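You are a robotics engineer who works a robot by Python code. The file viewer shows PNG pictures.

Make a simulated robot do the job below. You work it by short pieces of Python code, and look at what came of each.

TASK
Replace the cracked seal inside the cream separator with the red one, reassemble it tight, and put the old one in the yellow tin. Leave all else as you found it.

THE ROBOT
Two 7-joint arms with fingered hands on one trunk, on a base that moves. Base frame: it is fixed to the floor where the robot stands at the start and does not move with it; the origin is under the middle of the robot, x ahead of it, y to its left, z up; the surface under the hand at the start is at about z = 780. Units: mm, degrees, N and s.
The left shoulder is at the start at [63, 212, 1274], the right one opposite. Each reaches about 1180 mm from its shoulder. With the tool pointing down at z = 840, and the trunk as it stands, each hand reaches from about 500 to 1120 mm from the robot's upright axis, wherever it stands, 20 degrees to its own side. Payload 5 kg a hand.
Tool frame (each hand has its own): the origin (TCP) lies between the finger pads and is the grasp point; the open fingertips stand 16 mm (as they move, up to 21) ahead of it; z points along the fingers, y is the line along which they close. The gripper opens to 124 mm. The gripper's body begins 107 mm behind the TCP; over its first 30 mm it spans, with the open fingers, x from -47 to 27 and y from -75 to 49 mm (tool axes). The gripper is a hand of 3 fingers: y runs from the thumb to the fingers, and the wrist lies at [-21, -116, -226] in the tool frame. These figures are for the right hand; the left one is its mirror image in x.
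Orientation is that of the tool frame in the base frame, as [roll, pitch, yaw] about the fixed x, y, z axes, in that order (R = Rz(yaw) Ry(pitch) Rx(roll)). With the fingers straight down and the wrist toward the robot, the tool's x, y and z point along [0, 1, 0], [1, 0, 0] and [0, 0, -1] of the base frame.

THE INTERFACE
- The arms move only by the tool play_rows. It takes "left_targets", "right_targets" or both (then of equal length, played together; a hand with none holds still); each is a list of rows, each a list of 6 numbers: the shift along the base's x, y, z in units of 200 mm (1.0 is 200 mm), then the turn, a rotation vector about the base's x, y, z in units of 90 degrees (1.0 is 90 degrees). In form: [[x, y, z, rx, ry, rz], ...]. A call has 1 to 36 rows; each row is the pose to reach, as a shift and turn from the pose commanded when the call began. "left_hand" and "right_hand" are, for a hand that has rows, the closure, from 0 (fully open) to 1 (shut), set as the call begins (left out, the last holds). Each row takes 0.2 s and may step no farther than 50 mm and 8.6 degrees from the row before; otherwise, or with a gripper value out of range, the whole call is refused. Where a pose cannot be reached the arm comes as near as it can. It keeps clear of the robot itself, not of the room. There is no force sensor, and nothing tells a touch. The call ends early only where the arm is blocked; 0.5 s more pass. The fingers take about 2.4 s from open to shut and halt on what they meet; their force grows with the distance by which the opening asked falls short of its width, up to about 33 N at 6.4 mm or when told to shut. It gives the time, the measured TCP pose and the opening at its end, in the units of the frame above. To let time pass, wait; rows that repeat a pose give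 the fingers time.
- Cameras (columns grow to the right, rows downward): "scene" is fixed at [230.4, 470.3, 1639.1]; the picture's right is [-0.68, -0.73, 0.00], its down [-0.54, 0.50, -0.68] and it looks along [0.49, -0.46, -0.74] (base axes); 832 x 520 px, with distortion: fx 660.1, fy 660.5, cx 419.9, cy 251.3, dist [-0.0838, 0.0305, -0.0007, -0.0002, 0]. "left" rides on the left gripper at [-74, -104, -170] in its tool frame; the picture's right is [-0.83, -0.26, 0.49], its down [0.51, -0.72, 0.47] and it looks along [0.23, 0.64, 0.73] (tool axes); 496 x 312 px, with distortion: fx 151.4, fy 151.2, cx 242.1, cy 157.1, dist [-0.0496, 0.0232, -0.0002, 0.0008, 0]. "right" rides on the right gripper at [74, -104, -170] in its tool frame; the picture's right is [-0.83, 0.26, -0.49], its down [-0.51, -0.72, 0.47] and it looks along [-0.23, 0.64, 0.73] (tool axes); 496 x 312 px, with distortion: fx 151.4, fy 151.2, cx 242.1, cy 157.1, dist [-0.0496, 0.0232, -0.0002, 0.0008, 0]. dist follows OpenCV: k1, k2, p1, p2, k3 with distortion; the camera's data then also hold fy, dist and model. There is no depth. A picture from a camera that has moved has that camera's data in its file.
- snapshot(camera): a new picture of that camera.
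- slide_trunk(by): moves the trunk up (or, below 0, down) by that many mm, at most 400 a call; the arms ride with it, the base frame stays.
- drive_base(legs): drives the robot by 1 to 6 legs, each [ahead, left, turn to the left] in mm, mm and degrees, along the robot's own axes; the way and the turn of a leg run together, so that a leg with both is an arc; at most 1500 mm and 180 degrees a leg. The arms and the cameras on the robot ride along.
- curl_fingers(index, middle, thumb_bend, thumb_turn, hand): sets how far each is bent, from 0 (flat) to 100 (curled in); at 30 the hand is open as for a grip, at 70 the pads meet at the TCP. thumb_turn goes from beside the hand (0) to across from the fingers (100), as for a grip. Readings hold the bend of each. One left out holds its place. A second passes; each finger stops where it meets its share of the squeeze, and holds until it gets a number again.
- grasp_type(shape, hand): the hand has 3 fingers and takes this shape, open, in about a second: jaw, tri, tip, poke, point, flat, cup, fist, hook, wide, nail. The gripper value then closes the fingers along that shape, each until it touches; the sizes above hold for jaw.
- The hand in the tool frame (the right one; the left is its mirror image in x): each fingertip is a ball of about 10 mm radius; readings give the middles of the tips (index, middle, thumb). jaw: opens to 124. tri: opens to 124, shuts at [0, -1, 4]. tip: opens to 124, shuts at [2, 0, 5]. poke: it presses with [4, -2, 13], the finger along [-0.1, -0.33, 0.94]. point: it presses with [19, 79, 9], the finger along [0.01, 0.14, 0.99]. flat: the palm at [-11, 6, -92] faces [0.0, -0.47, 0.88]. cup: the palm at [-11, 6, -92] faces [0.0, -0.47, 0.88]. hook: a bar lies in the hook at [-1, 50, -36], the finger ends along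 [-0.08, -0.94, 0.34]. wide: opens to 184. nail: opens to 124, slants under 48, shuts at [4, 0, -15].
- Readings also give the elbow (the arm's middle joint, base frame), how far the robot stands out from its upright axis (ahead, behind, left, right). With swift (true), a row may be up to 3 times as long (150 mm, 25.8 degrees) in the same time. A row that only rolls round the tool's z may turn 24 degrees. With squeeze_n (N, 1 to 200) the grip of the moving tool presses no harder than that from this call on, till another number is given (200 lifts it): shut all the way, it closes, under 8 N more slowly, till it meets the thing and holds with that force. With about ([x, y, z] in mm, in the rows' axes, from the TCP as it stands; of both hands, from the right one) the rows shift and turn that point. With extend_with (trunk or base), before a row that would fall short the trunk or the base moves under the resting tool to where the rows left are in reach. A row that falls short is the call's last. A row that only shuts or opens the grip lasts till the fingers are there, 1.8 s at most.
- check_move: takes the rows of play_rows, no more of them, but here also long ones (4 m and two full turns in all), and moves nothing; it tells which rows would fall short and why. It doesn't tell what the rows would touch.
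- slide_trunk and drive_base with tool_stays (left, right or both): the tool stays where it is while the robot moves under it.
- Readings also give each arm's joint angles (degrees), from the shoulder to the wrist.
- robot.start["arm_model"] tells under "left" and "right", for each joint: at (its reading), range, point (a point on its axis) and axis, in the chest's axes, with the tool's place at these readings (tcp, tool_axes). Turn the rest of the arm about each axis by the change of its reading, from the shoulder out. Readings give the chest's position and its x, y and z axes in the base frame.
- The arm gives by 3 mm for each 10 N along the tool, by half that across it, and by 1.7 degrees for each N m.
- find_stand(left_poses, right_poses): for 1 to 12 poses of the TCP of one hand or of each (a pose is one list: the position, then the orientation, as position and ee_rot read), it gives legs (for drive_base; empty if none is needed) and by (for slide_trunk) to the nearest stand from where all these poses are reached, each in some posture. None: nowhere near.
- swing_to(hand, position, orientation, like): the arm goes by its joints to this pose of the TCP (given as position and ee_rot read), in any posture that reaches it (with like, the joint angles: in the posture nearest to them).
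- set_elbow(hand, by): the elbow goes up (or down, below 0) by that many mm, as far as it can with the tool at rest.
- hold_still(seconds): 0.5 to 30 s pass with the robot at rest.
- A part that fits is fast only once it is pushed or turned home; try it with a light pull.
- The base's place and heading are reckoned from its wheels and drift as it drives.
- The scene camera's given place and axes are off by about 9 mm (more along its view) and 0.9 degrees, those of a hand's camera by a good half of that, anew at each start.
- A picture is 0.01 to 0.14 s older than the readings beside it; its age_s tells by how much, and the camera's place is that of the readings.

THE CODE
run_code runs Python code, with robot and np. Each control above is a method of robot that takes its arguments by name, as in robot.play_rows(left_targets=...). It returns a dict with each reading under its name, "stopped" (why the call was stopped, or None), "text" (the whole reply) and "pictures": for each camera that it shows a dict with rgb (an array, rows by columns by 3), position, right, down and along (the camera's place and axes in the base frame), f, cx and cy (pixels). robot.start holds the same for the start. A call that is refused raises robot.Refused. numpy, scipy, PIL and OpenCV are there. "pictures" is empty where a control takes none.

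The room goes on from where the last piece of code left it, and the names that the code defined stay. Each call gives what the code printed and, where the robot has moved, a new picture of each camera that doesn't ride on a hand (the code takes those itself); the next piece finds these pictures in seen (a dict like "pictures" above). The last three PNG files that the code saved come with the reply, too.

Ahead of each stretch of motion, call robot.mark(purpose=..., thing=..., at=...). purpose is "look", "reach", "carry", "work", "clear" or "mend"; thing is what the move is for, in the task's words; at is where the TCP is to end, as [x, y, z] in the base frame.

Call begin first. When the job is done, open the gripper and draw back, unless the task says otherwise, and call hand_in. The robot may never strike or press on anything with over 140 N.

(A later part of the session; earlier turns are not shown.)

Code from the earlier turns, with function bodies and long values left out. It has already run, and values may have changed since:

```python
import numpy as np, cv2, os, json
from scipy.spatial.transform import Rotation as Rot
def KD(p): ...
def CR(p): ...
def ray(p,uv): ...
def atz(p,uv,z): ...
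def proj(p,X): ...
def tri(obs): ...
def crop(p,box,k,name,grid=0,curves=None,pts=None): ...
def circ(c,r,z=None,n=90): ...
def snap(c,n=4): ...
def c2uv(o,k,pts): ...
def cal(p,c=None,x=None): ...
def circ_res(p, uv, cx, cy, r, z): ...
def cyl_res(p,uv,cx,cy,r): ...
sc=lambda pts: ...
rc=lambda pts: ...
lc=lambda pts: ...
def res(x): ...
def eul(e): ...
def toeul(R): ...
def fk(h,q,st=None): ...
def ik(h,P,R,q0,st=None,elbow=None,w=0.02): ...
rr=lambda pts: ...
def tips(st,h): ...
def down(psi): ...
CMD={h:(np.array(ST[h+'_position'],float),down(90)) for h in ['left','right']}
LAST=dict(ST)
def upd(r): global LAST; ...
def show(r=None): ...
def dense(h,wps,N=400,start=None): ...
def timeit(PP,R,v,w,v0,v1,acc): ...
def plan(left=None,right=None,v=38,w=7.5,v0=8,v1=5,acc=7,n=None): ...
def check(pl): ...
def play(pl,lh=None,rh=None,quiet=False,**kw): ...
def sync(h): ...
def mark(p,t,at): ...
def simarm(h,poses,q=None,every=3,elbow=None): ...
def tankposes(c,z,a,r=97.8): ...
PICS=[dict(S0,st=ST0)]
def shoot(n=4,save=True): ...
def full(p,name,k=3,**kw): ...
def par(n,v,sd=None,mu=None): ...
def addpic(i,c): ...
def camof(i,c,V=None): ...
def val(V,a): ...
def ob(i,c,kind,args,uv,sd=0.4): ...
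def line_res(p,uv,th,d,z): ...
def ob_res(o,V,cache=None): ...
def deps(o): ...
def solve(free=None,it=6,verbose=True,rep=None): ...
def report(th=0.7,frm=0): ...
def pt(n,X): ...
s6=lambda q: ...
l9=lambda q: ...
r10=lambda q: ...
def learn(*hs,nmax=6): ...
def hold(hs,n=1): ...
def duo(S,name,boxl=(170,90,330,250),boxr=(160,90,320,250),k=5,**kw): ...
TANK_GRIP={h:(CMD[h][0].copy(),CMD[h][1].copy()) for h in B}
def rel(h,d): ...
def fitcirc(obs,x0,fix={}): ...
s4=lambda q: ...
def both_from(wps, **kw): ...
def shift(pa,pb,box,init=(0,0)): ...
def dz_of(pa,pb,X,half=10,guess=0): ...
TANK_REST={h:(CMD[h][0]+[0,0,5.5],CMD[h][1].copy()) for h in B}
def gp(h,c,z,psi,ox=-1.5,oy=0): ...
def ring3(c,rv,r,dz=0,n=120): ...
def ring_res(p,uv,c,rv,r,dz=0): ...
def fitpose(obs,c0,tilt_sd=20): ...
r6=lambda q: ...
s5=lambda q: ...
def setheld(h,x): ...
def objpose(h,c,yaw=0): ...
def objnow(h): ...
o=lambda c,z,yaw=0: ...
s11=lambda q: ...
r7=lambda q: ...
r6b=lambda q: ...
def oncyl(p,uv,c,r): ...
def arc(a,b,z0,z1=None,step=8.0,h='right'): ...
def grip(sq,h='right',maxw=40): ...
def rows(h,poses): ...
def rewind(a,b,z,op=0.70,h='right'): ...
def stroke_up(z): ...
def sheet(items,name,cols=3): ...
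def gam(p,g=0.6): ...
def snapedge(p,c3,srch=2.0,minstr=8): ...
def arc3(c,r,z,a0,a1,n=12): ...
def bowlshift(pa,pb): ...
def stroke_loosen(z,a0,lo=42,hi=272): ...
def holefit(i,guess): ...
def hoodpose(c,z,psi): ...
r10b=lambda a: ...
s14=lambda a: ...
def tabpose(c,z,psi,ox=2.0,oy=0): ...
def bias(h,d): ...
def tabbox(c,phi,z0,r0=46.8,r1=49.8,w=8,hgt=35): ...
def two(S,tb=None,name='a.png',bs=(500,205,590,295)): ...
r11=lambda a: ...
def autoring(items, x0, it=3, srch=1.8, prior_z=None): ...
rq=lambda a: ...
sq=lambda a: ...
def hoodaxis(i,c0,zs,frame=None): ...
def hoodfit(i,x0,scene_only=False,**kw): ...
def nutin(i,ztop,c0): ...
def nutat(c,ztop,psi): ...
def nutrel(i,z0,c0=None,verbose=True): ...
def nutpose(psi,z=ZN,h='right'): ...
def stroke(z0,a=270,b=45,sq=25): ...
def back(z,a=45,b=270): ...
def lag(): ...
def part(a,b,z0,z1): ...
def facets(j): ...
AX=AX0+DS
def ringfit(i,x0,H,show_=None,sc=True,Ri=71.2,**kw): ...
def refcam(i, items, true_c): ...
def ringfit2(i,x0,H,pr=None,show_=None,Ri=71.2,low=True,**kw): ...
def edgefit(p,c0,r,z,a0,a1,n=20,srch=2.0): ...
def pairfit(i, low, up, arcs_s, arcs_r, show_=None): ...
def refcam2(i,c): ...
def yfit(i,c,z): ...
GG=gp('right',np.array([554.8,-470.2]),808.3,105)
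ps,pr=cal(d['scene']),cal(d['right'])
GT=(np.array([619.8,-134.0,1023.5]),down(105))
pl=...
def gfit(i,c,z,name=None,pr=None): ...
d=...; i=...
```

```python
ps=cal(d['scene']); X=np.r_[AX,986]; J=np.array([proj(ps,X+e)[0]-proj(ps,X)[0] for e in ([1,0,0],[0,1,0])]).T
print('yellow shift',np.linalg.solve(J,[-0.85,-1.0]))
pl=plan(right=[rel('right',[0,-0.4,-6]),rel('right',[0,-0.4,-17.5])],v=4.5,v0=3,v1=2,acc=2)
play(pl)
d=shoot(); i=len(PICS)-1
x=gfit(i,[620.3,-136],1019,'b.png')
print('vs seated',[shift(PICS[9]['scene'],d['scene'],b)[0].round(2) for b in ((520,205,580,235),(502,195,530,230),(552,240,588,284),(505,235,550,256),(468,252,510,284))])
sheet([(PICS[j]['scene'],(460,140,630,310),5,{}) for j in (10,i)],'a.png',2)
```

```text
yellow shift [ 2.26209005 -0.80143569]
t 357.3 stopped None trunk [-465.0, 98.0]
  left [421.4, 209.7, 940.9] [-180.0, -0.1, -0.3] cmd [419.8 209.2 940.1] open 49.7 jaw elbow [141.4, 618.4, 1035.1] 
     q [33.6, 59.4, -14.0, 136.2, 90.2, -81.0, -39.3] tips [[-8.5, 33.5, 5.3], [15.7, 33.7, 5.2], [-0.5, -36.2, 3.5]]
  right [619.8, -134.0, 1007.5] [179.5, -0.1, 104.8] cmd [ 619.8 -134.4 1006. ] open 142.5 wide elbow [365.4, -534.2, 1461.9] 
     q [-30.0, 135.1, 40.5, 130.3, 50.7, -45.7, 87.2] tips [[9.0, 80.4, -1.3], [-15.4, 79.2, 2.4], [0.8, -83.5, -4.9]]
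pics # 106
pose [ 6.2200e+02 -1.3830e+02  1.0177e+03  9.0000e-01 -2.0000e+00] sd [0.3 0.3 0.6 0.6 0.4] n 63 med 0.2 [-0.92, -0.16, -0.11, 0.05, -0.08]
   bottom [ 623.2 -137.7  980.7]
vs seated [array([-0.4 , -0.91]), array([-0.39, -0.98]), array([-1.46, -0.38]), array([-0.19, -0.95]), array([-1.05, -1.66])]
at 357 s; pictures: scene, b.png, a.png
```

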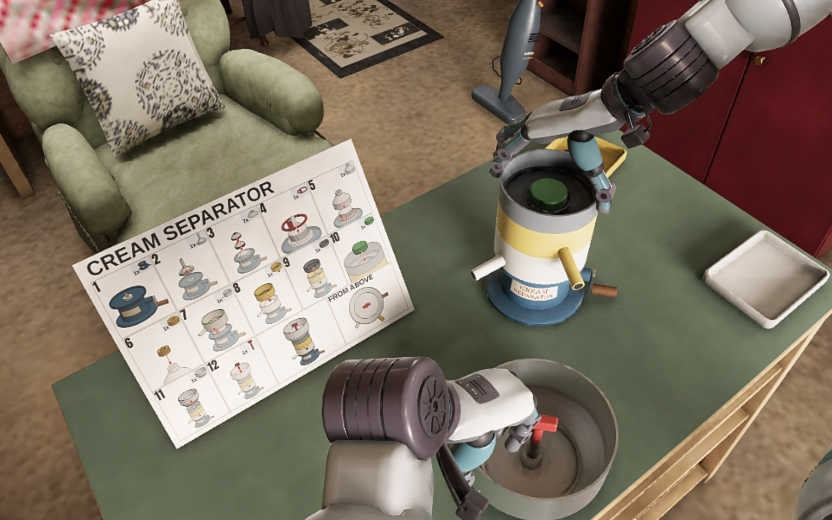

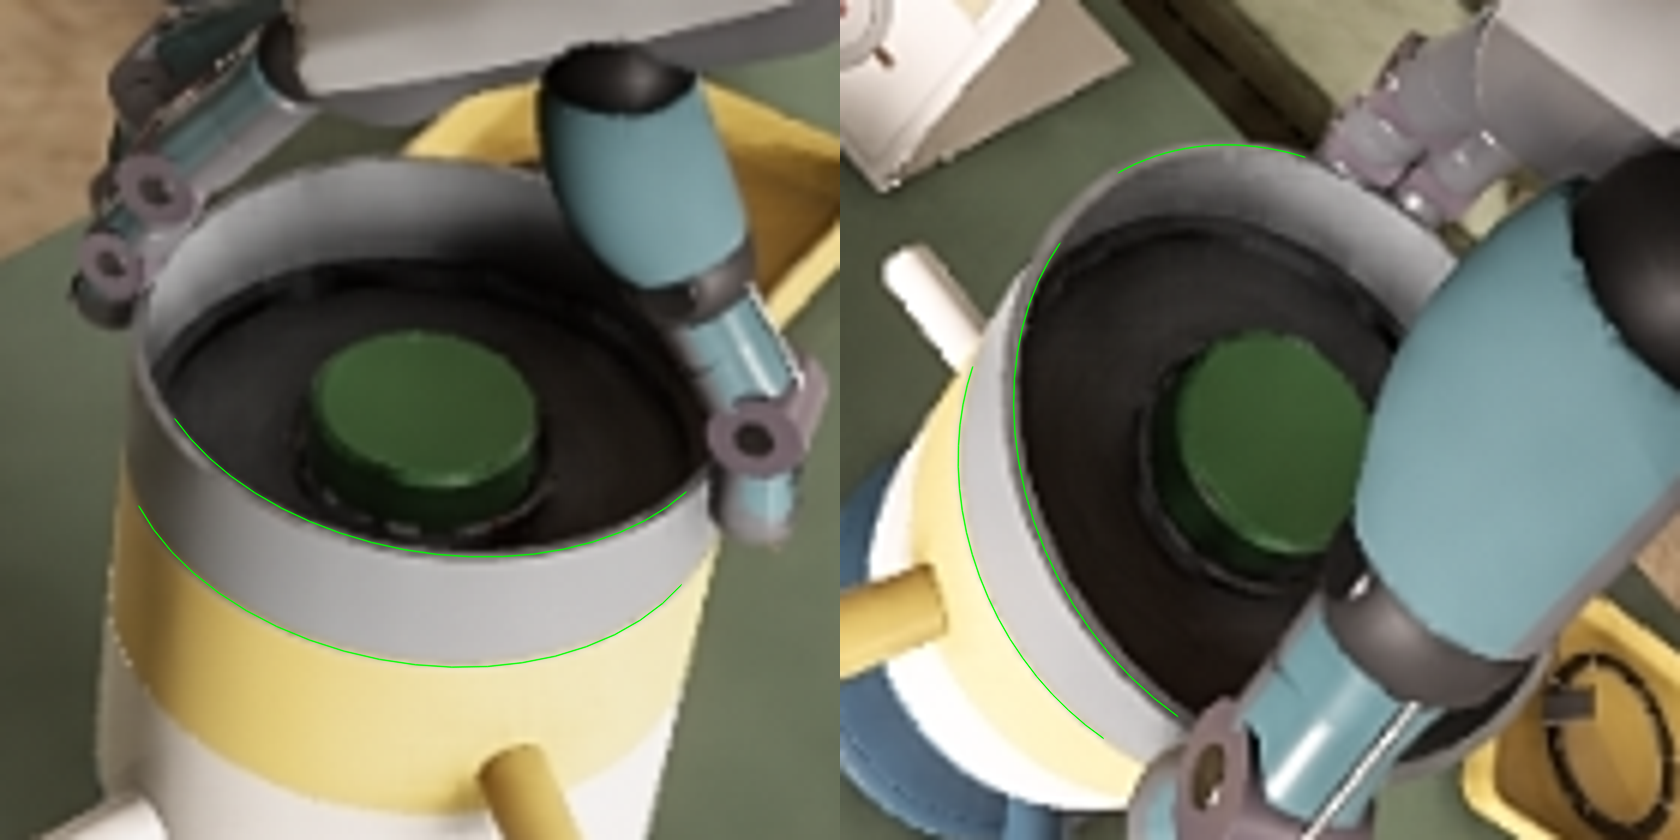

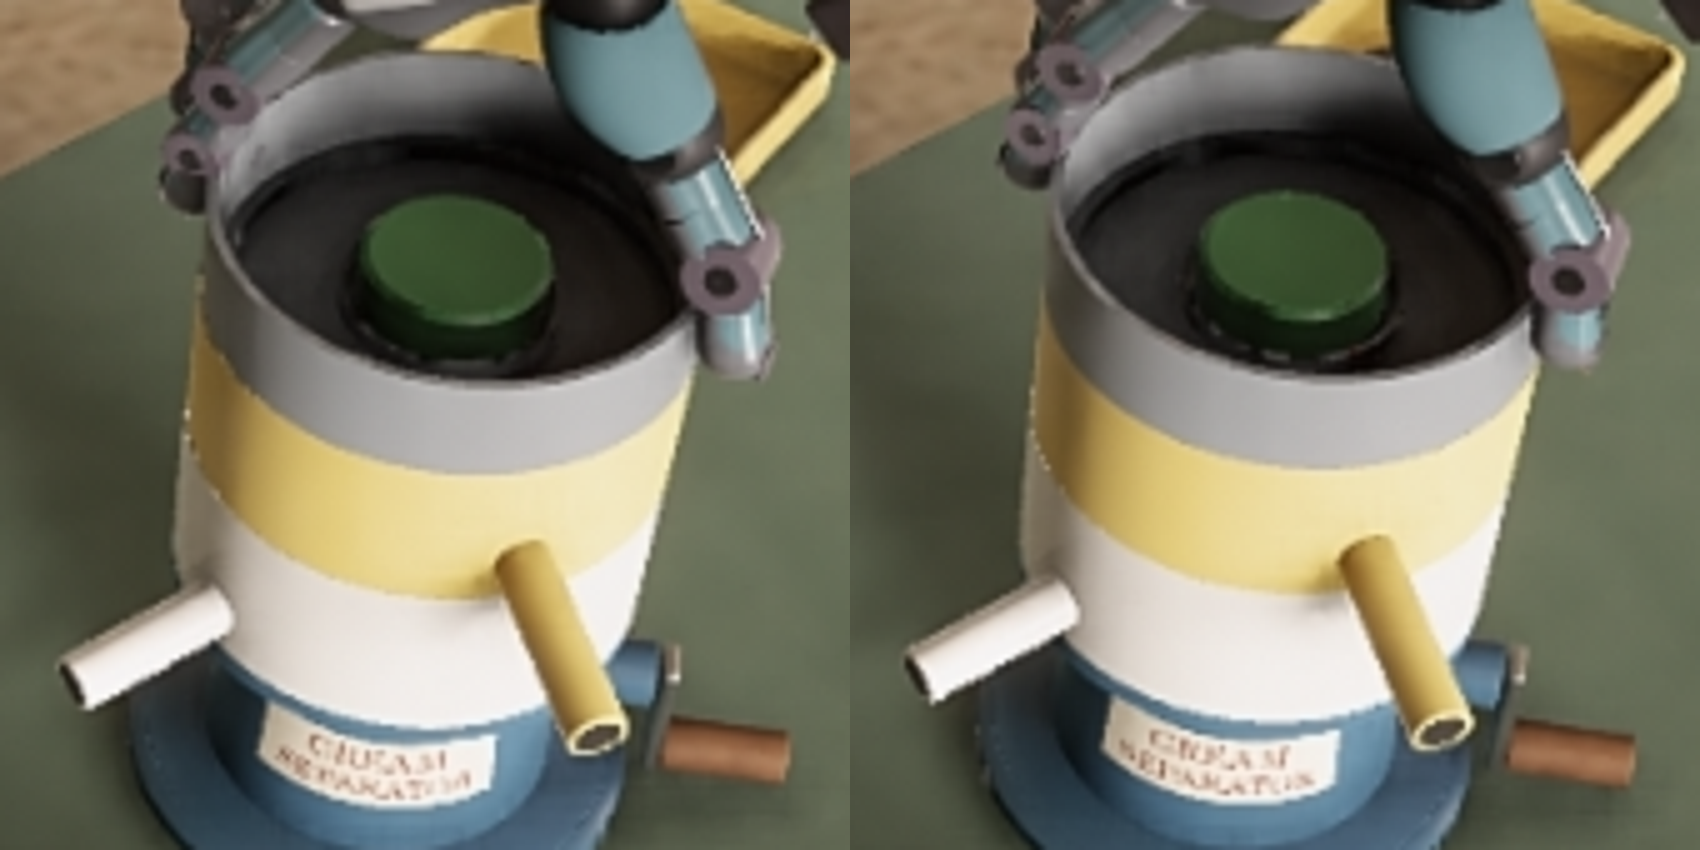

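```python
print({h:(TANK_REST[h][0].round(1),Rot.from_matrix(TANK_REST[h][1]).as_euler('xyz',degrees=True).round(1)) for h in TANK_REST})
print({h:(TANK_GRIP[h][0].round(1),Rot.from_matrix(TANK_GRIP[h][1]).as_euler('xyz',degrees=True).round(1)) for h in TANK_GRIP})
for j in range(2,9):
    st=PICS[j]['st']; print(j,[(np.round(st[h+'_position'],1),np.round(st[h+'_ee_rot'],1),st[h+'_opening']) for h in ('left','right')])
print('tank since 8',[shift(PICS[9]['scene'],d['scene'],b)[0].round(2) for b in ((590,410,622,470),(535,412,562,440),(545,485,590,518))])
print('tank 7->9',[shift(PICS[7]['scene'],PICS[9]['scene'],b)[0].round(2) for b in ((590,410,622,470),(535,412,562,440),(545,485,590,518))])
print('spout tip',atz(cal(d['scene']),np.array([[579,283.]]),935))
sheet([(PICS[j]['scene'],(380,60,760,520),1,{}) for j in (3,4,5,7)],'a.png',4)
sheet([(PICS[j][c],(120,40,380,260),2,{}) for c in ('left','right') for j in (3,4,7)],'b.png',3)
```

```text
{'left': (array([419.8, 209.2, 860.6]), array([180.,   0.,   0.])), 'right': (array([420.1,  10.9, 861.5]), array([180.,   0., 180.]))}
{'left': (array([ 618.9,  -36.2, 1094.6]), array([180.,   0.,   0.])), 'right': (array([ 619.2, -234.5, 1095.5]), array([180.,   0., 180.]))}
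2 [(array([ 618.5,  -35.3, 1093.7]), array([-179.9,    0.2,    0.2]), 49.3), (array([ 619.4, -235.1, 1096.5]), array([ 180. ,   -0.2, -180. ]), 49.4)]
3 [(array([ 619.7,  -34.9, 1093.4]), array([-179.9,    0.2,    0.3]), 2.5), (array([ 619.2, -235.3, 1096.6]), array([ 180. ,   -0.2, -180. ]), 2.0)]
4 [(array([ 619.1,  -37.7, 1147.8]), array([-179.9,    0.2,    0.2]), 2.4), (array([ 619.1, -236. , 1149.7]), array([ 1.799e+02, -1.000e-01, -1.800e+02]), 3.0)]
5 [(array([419.4, 206.2, 870. ]), array([-1.799e+02,  1.000e-01, -2.000e-01]), 1.2), (array([421.9,  10.4, 873.2]), array([-180. ,   -0.2,  179.8]), 1.1)]
6 [(array([420.6, 208.9, 860.8]), array([-179.9,    0. ,   -0.2]), 1.2), (array([419.8,  10.4, 862.4]), array([ 1.800e+02, -1.000e-01,  1.799e+02]), 1.1)]
7 [(array([420. , 207.8, 860.7]), array([-1.799e+02, -1.000e-01,  0.000e+00]), 1.3), (array([418.7,  11.3, 861.5]), array([ 1.797e+02, -1.000e-01,  1.798e+02]), 1.3)]
8 [(array([421.1, 210.5, 942.7]), array([-1.799e+02, -1.000e-01, -2.000e-01]), 49.7), (array([ 620.5, -135.5, 1068.9]), array([179.9,   0.2, 105.2]), 182.5)]
tank since 8 [array([-0.03,  0.  ]), array([0.06, 0.08]), array([-0.02,  0.01])]
tank 7->9 [array([ 0.21, -0.75]), array([ 1.2 , -0.22]), array([ 0.  , -0.13])]
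spout tip [508.50627699 -77.05843592 935.        ]
at 357 s; pictures: a.png, b.png
```

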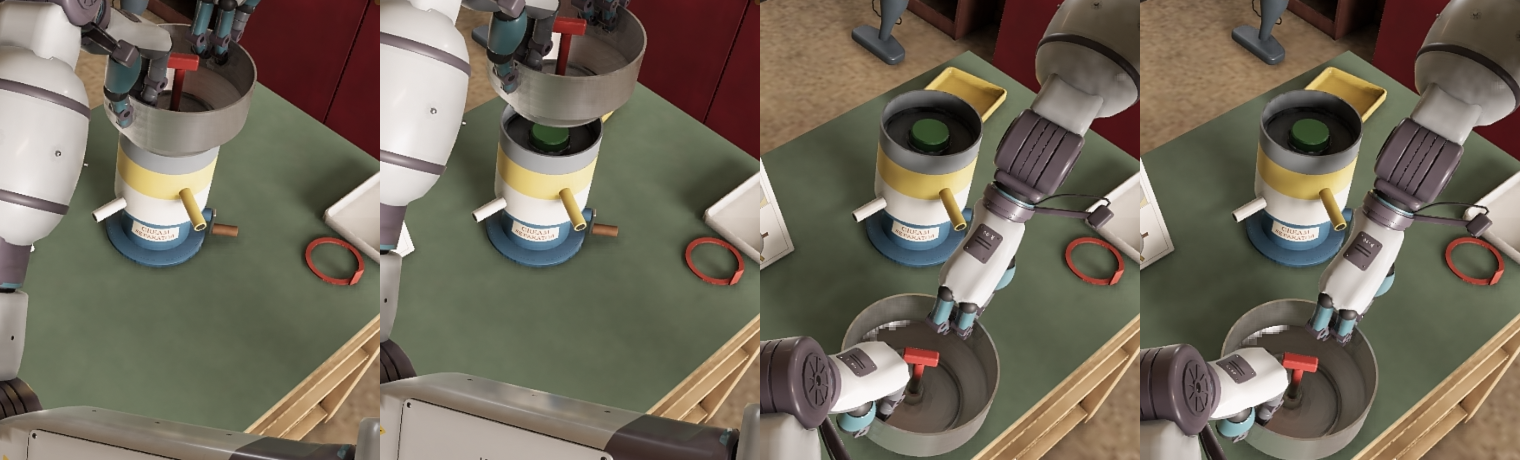

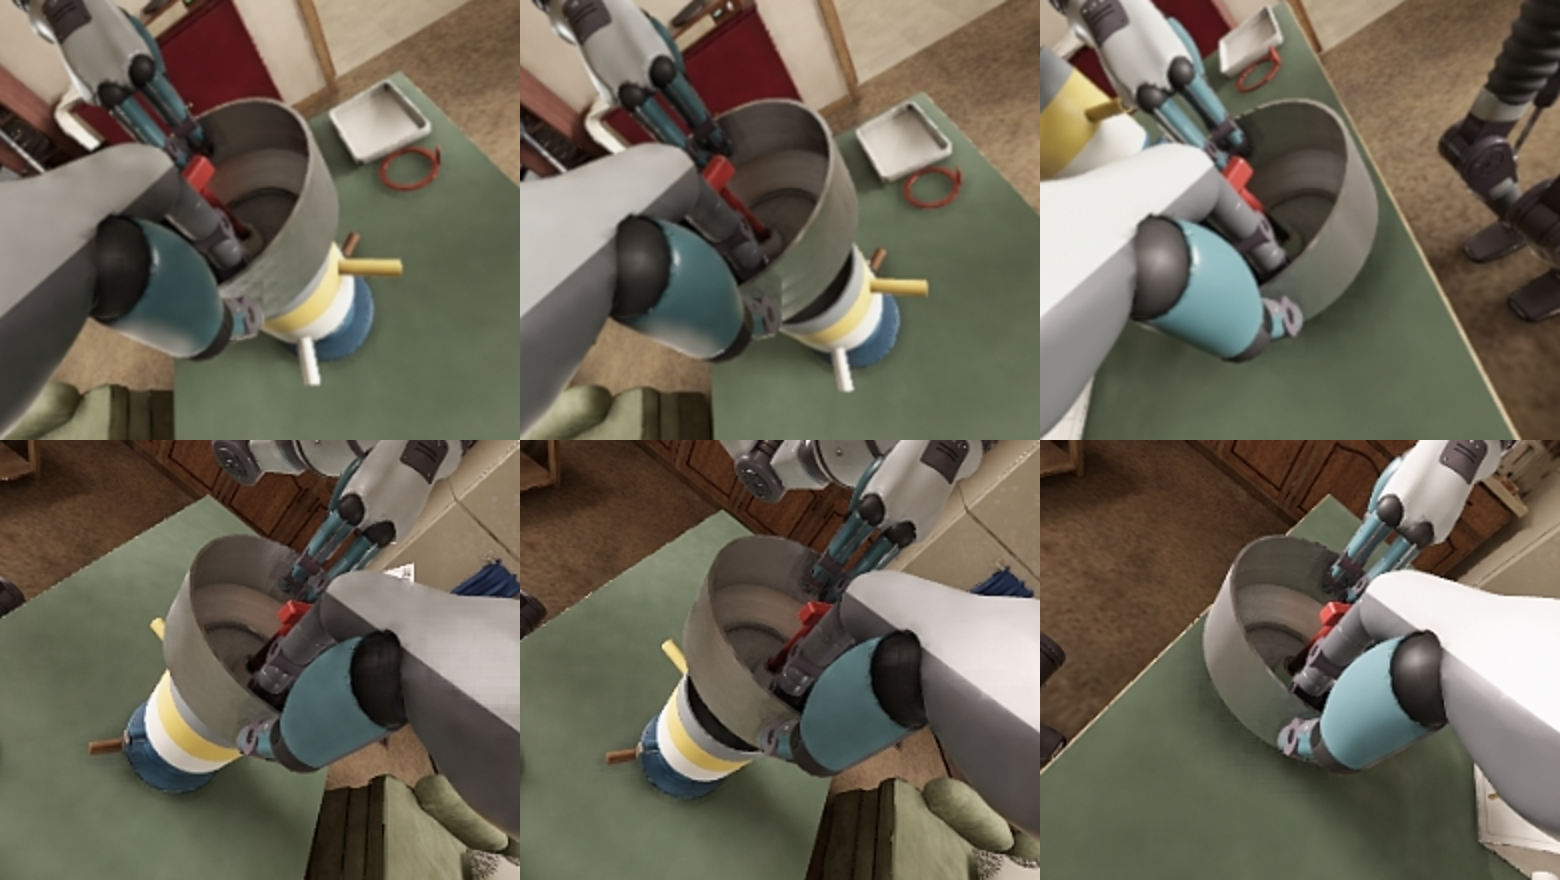

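```python
P0=CMD['right'][0].copy()
RR_=(TANK_REST['right'][0]+[-0.5,-0.5,0.3],down(180)); LL_=(TANK_REST['left'][0]+[-0.5,-0.7,0.3],down(0))
pl=plan(right=[(P0+[0,0,35],105),(np.array([585,-112,1068.]),122),(np.array([480,-35,1055.]),163),(np.r_[RR_[0][:2]+[6,-3],975],180),(np.r_[RR_[0][:2],930],180),RR_],v=30,v0=6,v1=4,acc=6)
Lz0=CMD['left'][0][2]
pl['left']=[]
for P,R in pl['right']:
    u=np.clip((1010-P[2])/(1010-RR_[0][2]),0,1) if P[0]<470 else 0
    u=u*u*(2-u) if u<1 else 1
    pl['left'].append((CMD['left'][0]+(LL_[0]-CMD['left'][0])*u,down(0)))
for (P,R),(Q,_) in zip(pl['right'],pl['left']): print(P.round(0),round(Q[2]),end=' ')
if check(pl):
    mark('clear','grey float chamber',P0+[0,0,45])
    play(hold(['right']),rh=0.10,quiet=True); print(LAST['right_opening'])
    if LAST['right_opening']>155:
        k=4
        play({'right':pl['right'][:k]},quiet=True); print(CMD['right'][0])
        d=shoot(); i=len(PICS)-1
        print('vs seated',[shift(PICS[9]['scene'],d['scene'],b)[0].round(2) for b in ((520,205,580,235),(502,195,530,230),(552,240,588,284),(505,235,550,256),(468,252,510,284))])
        crop(d['scene'],(460,100,660,320),4,'a.png')
```

```text
[ 620. -134. 1015.] 940 [ 620. -134. 1030.] 940 [ 619. -134. 1046.] 940 [ 606. -125. 1060.] 940 [ 586. -113. 1068.] 940 [ 568. -100. 1068.] 940 [ 548.  -86. 1066.] 940 [ 527.  -71. 1064.] 940 [ 507.  -56. 1061.] 940 [ 489.  -42. 1057.] 940 [ 471.  -28. 1051.] 940 [ 453.  -14. 1032.] 940 [ 439.   -2. 1009.] 940 [428.   6. 983.] 935 [422.   9. 954.] 922 [420.  10. 925.] 903 [420.  10. 900.] 885 [420.  10. 882.] 873 [420.  10. 869.] 865 [420.  10. 862.] 861 20 rows: every row is in reach
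167.3
[ 605.70503047 -125.48470523 1059.85346499]
pics # 107
vs seated [array([-0.39, -0.97]), array([-0.42, -1.  ]), array([-1.39, -0.42]), array([-0.5 , -1.08]), array([-1.05, -1.65])]
at 360 s; pictures: scene, a.png
```

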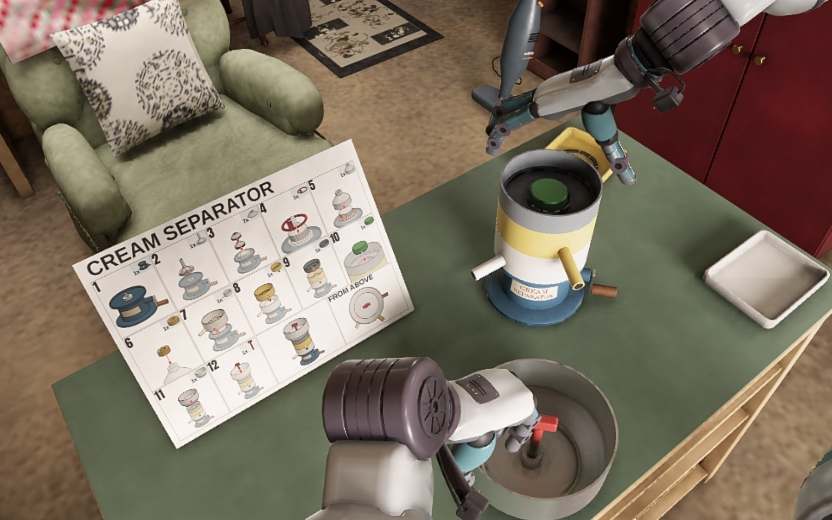

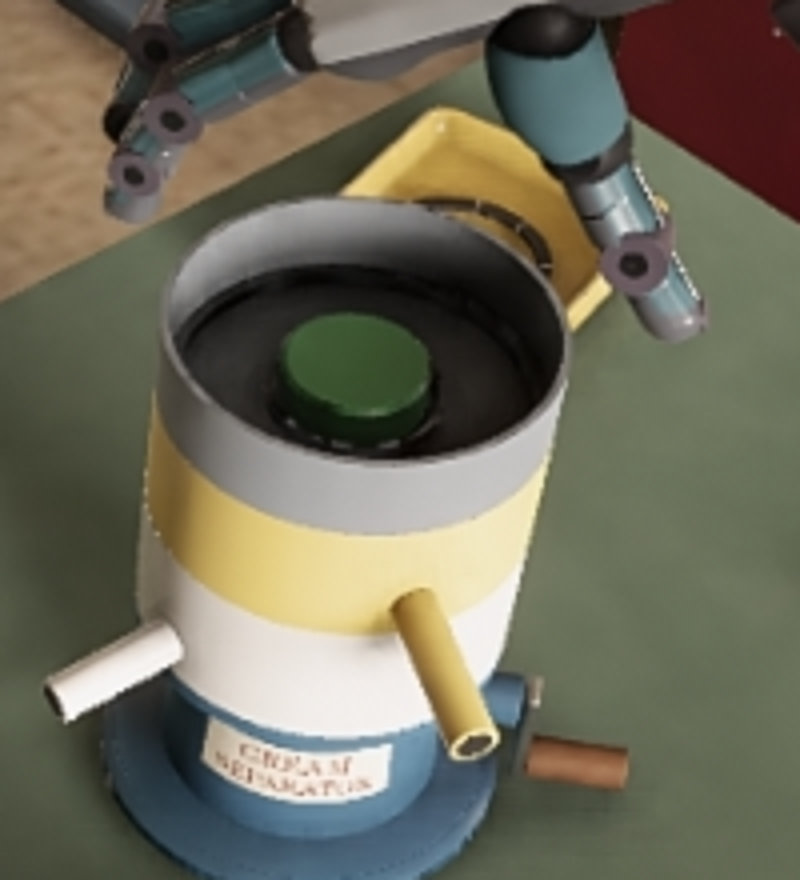

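```python
mark('reach','supply tank',RR_[0])
play({h:pl[h][4:] for h in pl},rh=0.73)
d=shoot(); i=len(PICS)-1
sheet([(PICS[j][c],(120,60,380,260),3,{}) for c in ('left','right') for j in (7,i)],'b.png',2)
print('tank',[shift(PICS[107]['scene'],d['scene'],b)[0].round(2) for b in ((590,420,622,470),(535,412,562,440),(545,485,590,518))])
```

```text
t 364.1 stopped None trunk [-465.0, 98.0]
  left [419.6, 208.5, 862.9] [-179.9, 0.0, -0.3] cmd [419.3 208.5 860.9] open 49.7 jaw elbow [114.6, 606.5, 1007.8] 
     q [27.2, 57.2, -17.0, 132.8, 83.2, -76.6, -45.4] tips [[-8.5, 33.5, 5.3], [15.7, 33.7, 5.2], [-0.5, -36.2, 3.5]]
  right [419.2, 11.6, 860.8] [-179.8, 0.0, 180.0] cmd [419.6  10.4 861.8] open 49.9 wide elbow [453.1, -489.3, 1310.8] 
     q [-57.0, 141.6, 50.9, 132.9, 60.7, -24.6, 14.8] tips [[9.3, 33.6, 4.4], [-16.2, 34.6, 4.5], [-0.8, -34.9, 4.5]]
pics # 108
tank [array([-0.04,  0.3 ]), array([0.02, 0.09]), array([-0.32,  0.1 ])]
at 364 s; pictures: scene, b.png
```

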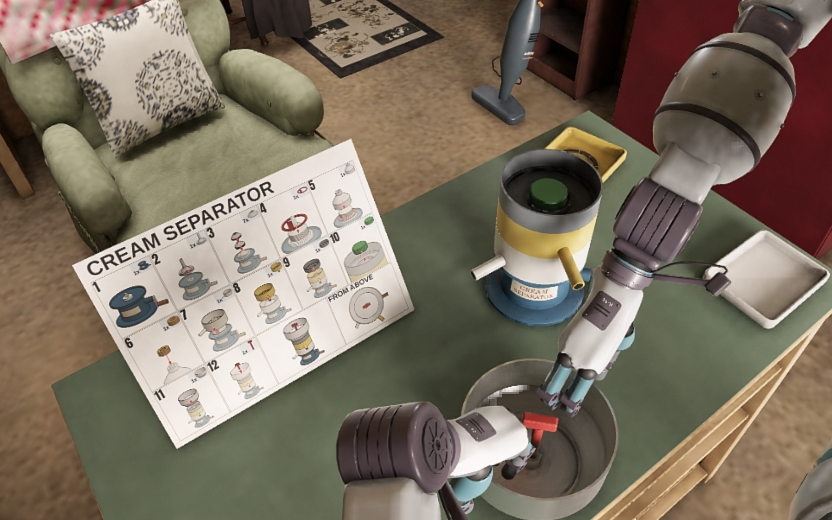

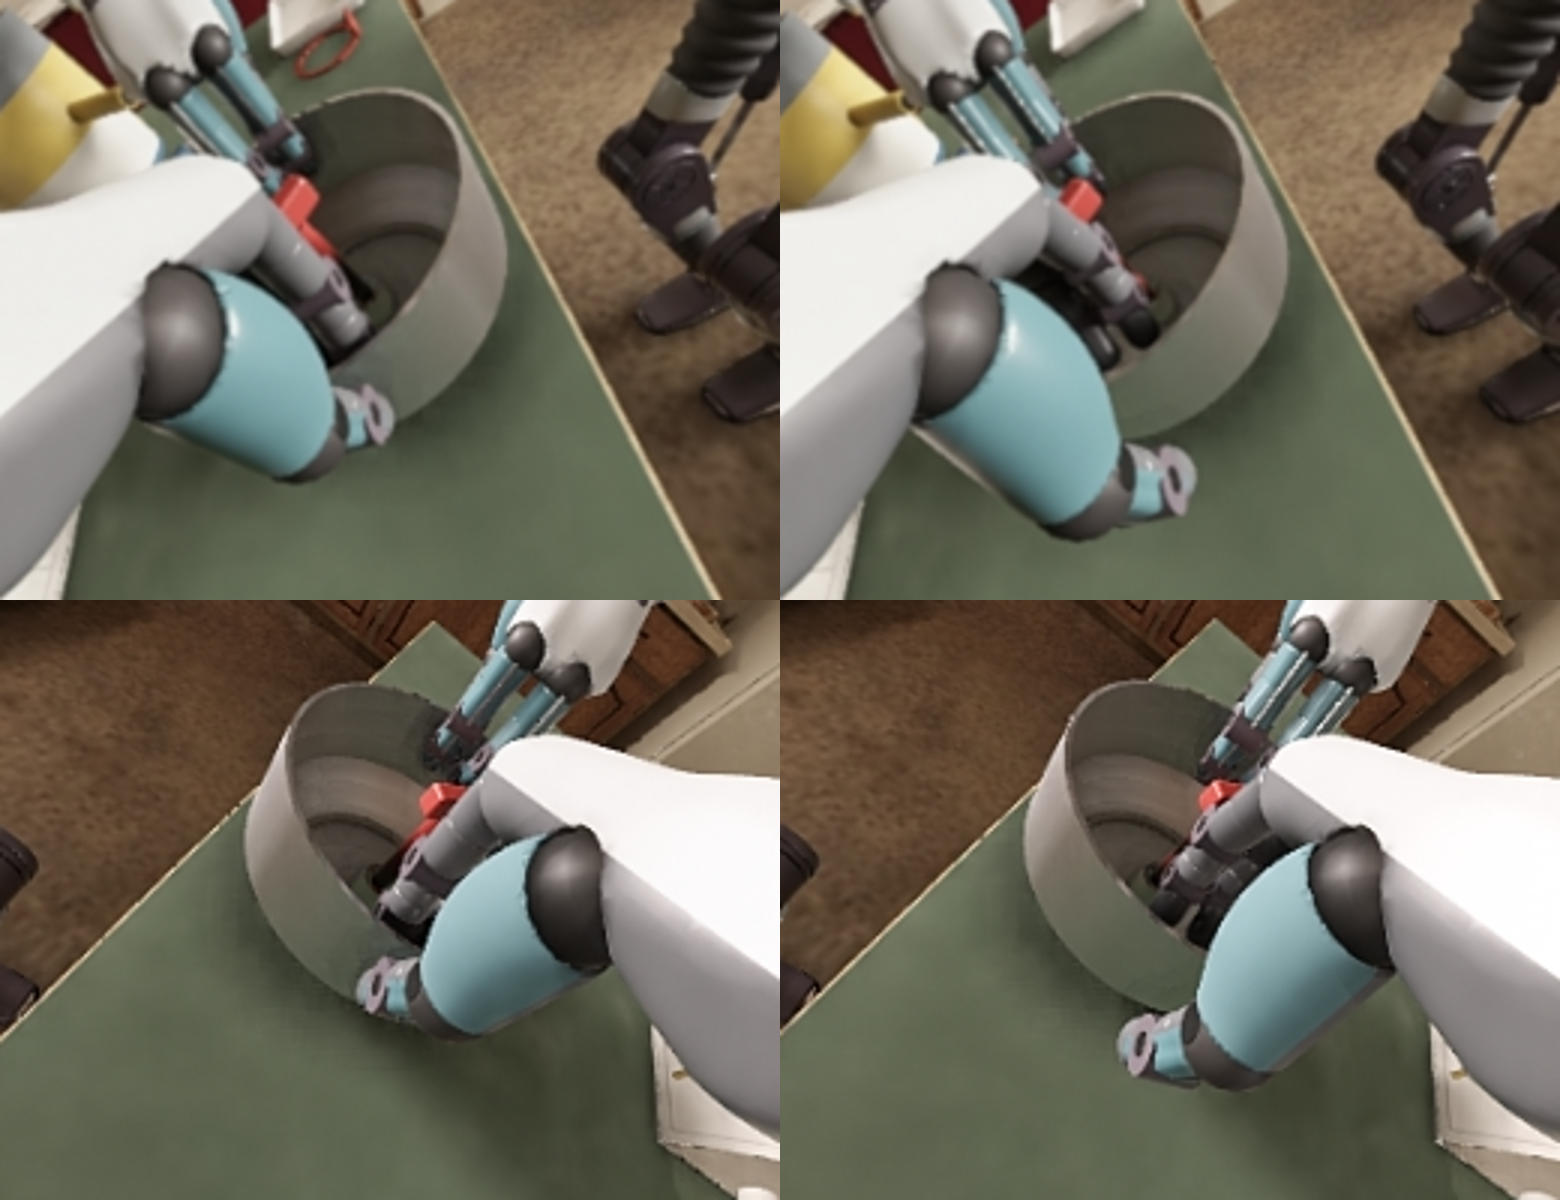

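```python
play({'left':[rel('left',[0,0,-1.3])],'right':[rel('right',[0,-0.5,0])]},quiet=True)
play(hold(['left','right']),lh=1,rh=1,squeeze_n=15)
d=shoot(); i=len(PICS)-1
sheet([(PICS[j][c],(120,60,380,260),3,{}) for c in ('left','right') for j in (7,i)],'b.png',2)
BX={'left':((245,85,290,150),(255,140,295,190)),'right':((200,85,250,130),(198,130,235,185))}
for c in BX: print(c,[[shift(PICS[j][c],d[c],b)[0].round(1) for b in BX[c]] for j in (3,4,7)])
dT=np.r_[TANK_GRIP['right'][0][:2]-TANK_REST['right'][0][:2]]+[2.0,-0.7]; print(dT)
z0=CMD['right'][0][2]
wp=[[0,0,45],[0.03*dT[0],0.03*dT[1],975+8-z0],[0.12*dT[0],0.12*dT[1],1085-z0],[0.45*dT[0],0.45*dT[1],1150-z0],[0.9*dT[0],0.9*dT[1],1152-z0],[dT[0],dT[1],1132-z0],[dT[0],dT[1],1113-z0]]
pl=both_from(wp,v=24,v0=4,v1=4,acc=4)
for P,R in pl['right']: print(P.round(0),round(np.linalg.norm(P[:2]+[0,99]-AX)),end=' ')
ok=check(pl)
```

```text
t 367.8 stopped None trunk [-465.0, 98.0]
  left [419.2, 208.6, 859.5] [-179.9, 0.0, -0.3] cmd [419.3 208.5 859.6] open 0.5 jaw elbow [112.0, 607.7, 1008.3] 
     q [27.0, 57.2, -17.1, 132.7, 83.0, -76.4, -45.5] tips [[-8.4, 8.5, 4.6], [16.2, 9.5, 3.7], [-0.2, -8.8, 3.2]]
  right [419.0, 11.7, 860.9] [-179.9, 0.0, 180.0] cmd [419.6   9.9 861.8] open 0.9 wide elbow [456.0, -487.4, 1313.1] 
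     q [-57.1, 141.5, 51.0, 132.9, 60.6, -24.7, 14.9] tips [[8.1, 9.2, 5.3], [-15.0, 11.3, 4.7], [0.9, -8.9, 3.4]]
pics # 109
left [[array([-1.3,  1.1]), array([-17.5, -22.8])], [array([-1.4,  0.5]), array([-15.4, -13.5])], [array([-0.4,  0.4]), array([-0.5,  0.6])]]
right [[array([1.1, 3.4]), array([14.7, -1.6])], [array([ 5.4, 29.8]), array([5., 5.])], [array([-0.4, -0.4]), array([-0.4, -0.3])]]
[ 201.04695543 -246.11450368]
[420.  10. 868.] 316 [420.  10. 877.] 316 [420.  10. 891.] 316 [420.  10. 908.] 316 [420.   9. 929.] 315 [422.   7. 952.] 312 [425.   4. 976.] 308 [427.   0. 999.] 304 [ 430.   -3. 1022.] 299 [ 434.   -7. 1045.] 294 [ 438.  -13. 1067.] 287 [ 445.  -21. 1088.] 276 [ 454.  -33. 1106.] 261 [ 466.  -47. 1121.] 243 [ 478.  -62. 1134.] 224 [ 492.  -78. 1144.] 202 [ 506.  -96. 1149.] 180 [ 521. -114. 1150.] 156 [ 536. -132. 1151.] 133 [ 551. -150. 1151.] 109 [ 565. -169. 1152.] 86 [ 580. -187. 1152.] 62 [ 595. -205. 1152.] 39 [ 608. -221. 1149.] 18 [ 618. -232. 1140.] 4 [ 621. -236. 1129.] 2 [ 621. -236. 1119.] 2 [ 621. -236. 1113.] 2 28 rows: every row is in reach
at 368 s; pictures: scene, b.png
```

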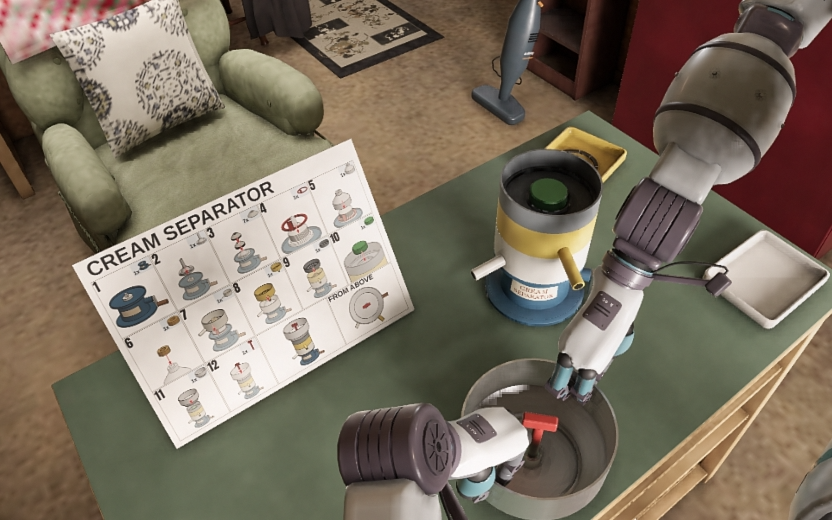

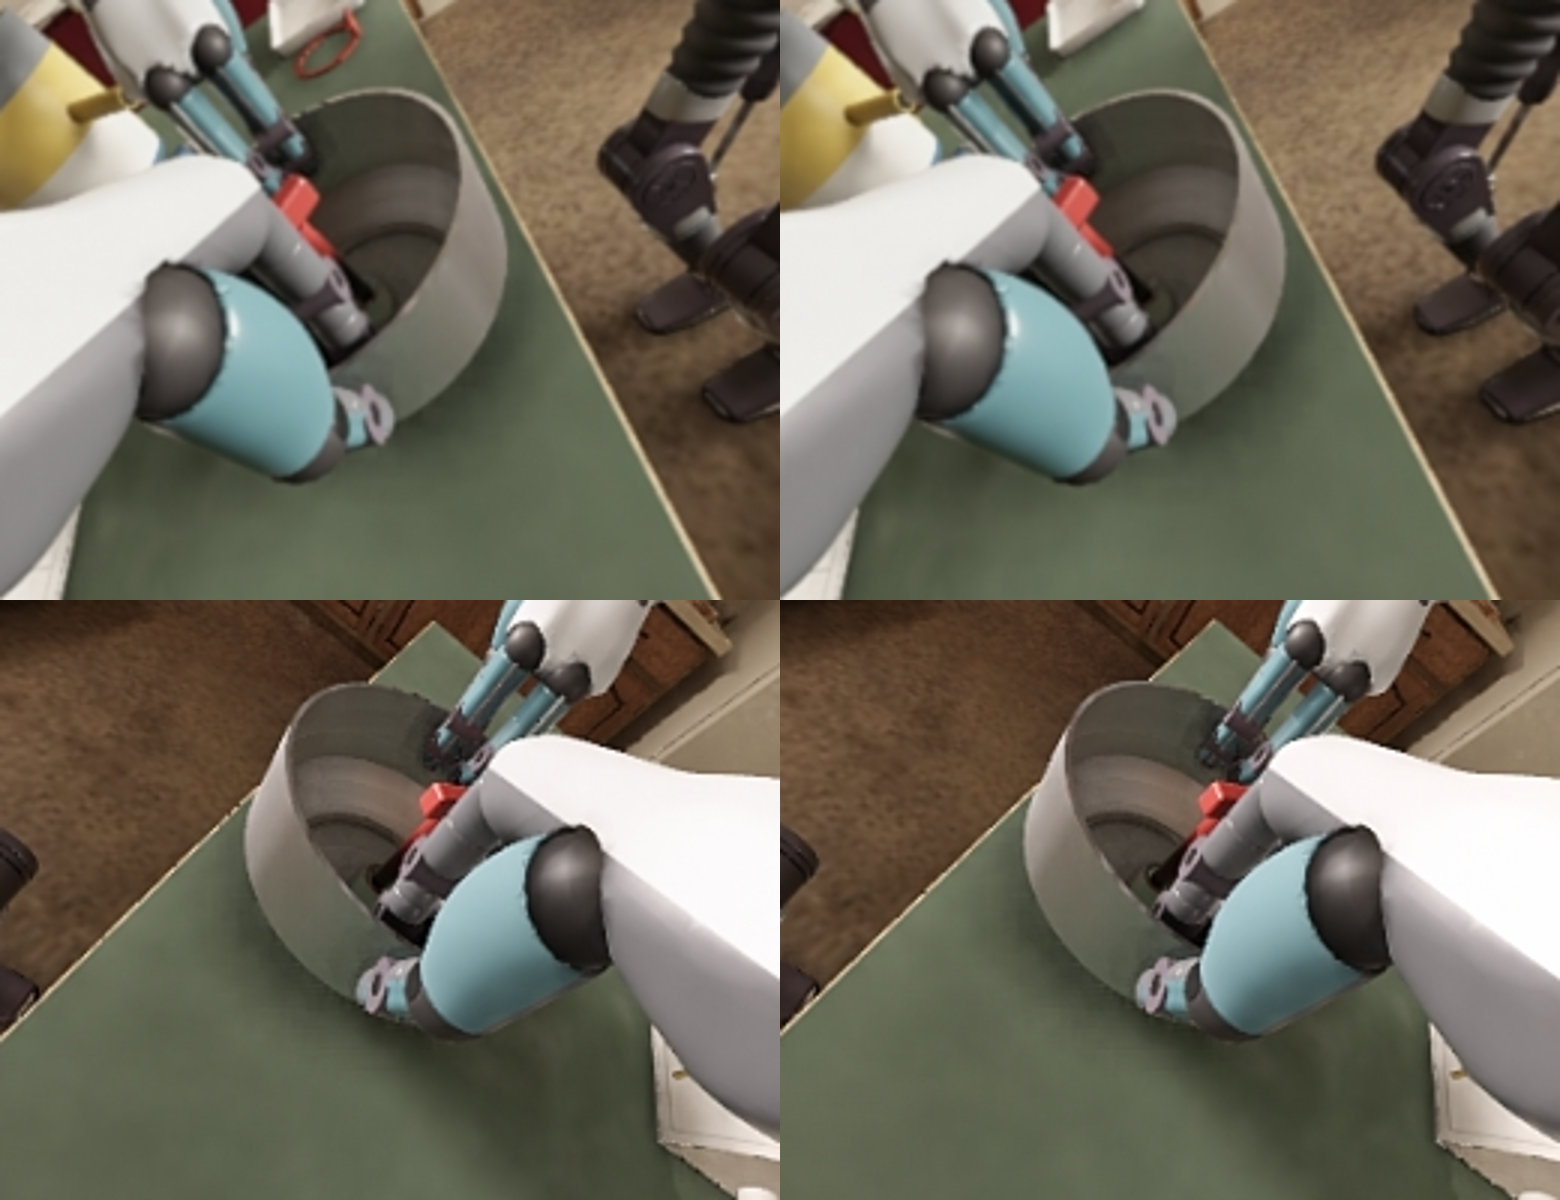

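```python
mark('carry','supply tank',pl['right'][-1][0]-[0,0,17])
play(pl)
d=shoot(); i=len(PICS)-1
sheet([(PICS[j][c],(170,70,350,260),3,{}) for c in ('left','right') for j in (3,4,i)],'b.png',3)
sheet([(PICS[j]['scene'],(450,60,660,300),3,{}) for j in (3,i)],'a.png',2)
```

```text
t 373.8 stopped None trunk [-465.0, 98.0]
  left [621.2, -40.3, 1112.7] [-179.9, 0.1, -0.1] cmd [ 620.4  -37.6 1110.8] open 0.0 jaw elbow [463.9, 382.4, 1073.4] 
     q [84.2, 23.8, -42.3, 108.1, 84.1, -94.1, -19.3] tips [[-8.1, 7.6, 5.6], [15.0, 9.0, 4.2], [1.5, -9.8, 3.8]]
  right [623.0, -237.0, 1113.2] [-179.9, 0.0, 180.0] cmd [ 620.7 -236.2 1113. ] open 2.4 wide elbow [294.5, -620.4, 1371.2] 
     q [-39.3, 117.4, 64.6, 107.9, 131.3, -61.8, -57.0] tips [[8.7, 10.6, 5.1], [-15.0, 10.9, 4.0], [0.9, -8.9, 3.4]]
pics # 110
at 374 s; pictures: scene, b.png, a.png
```

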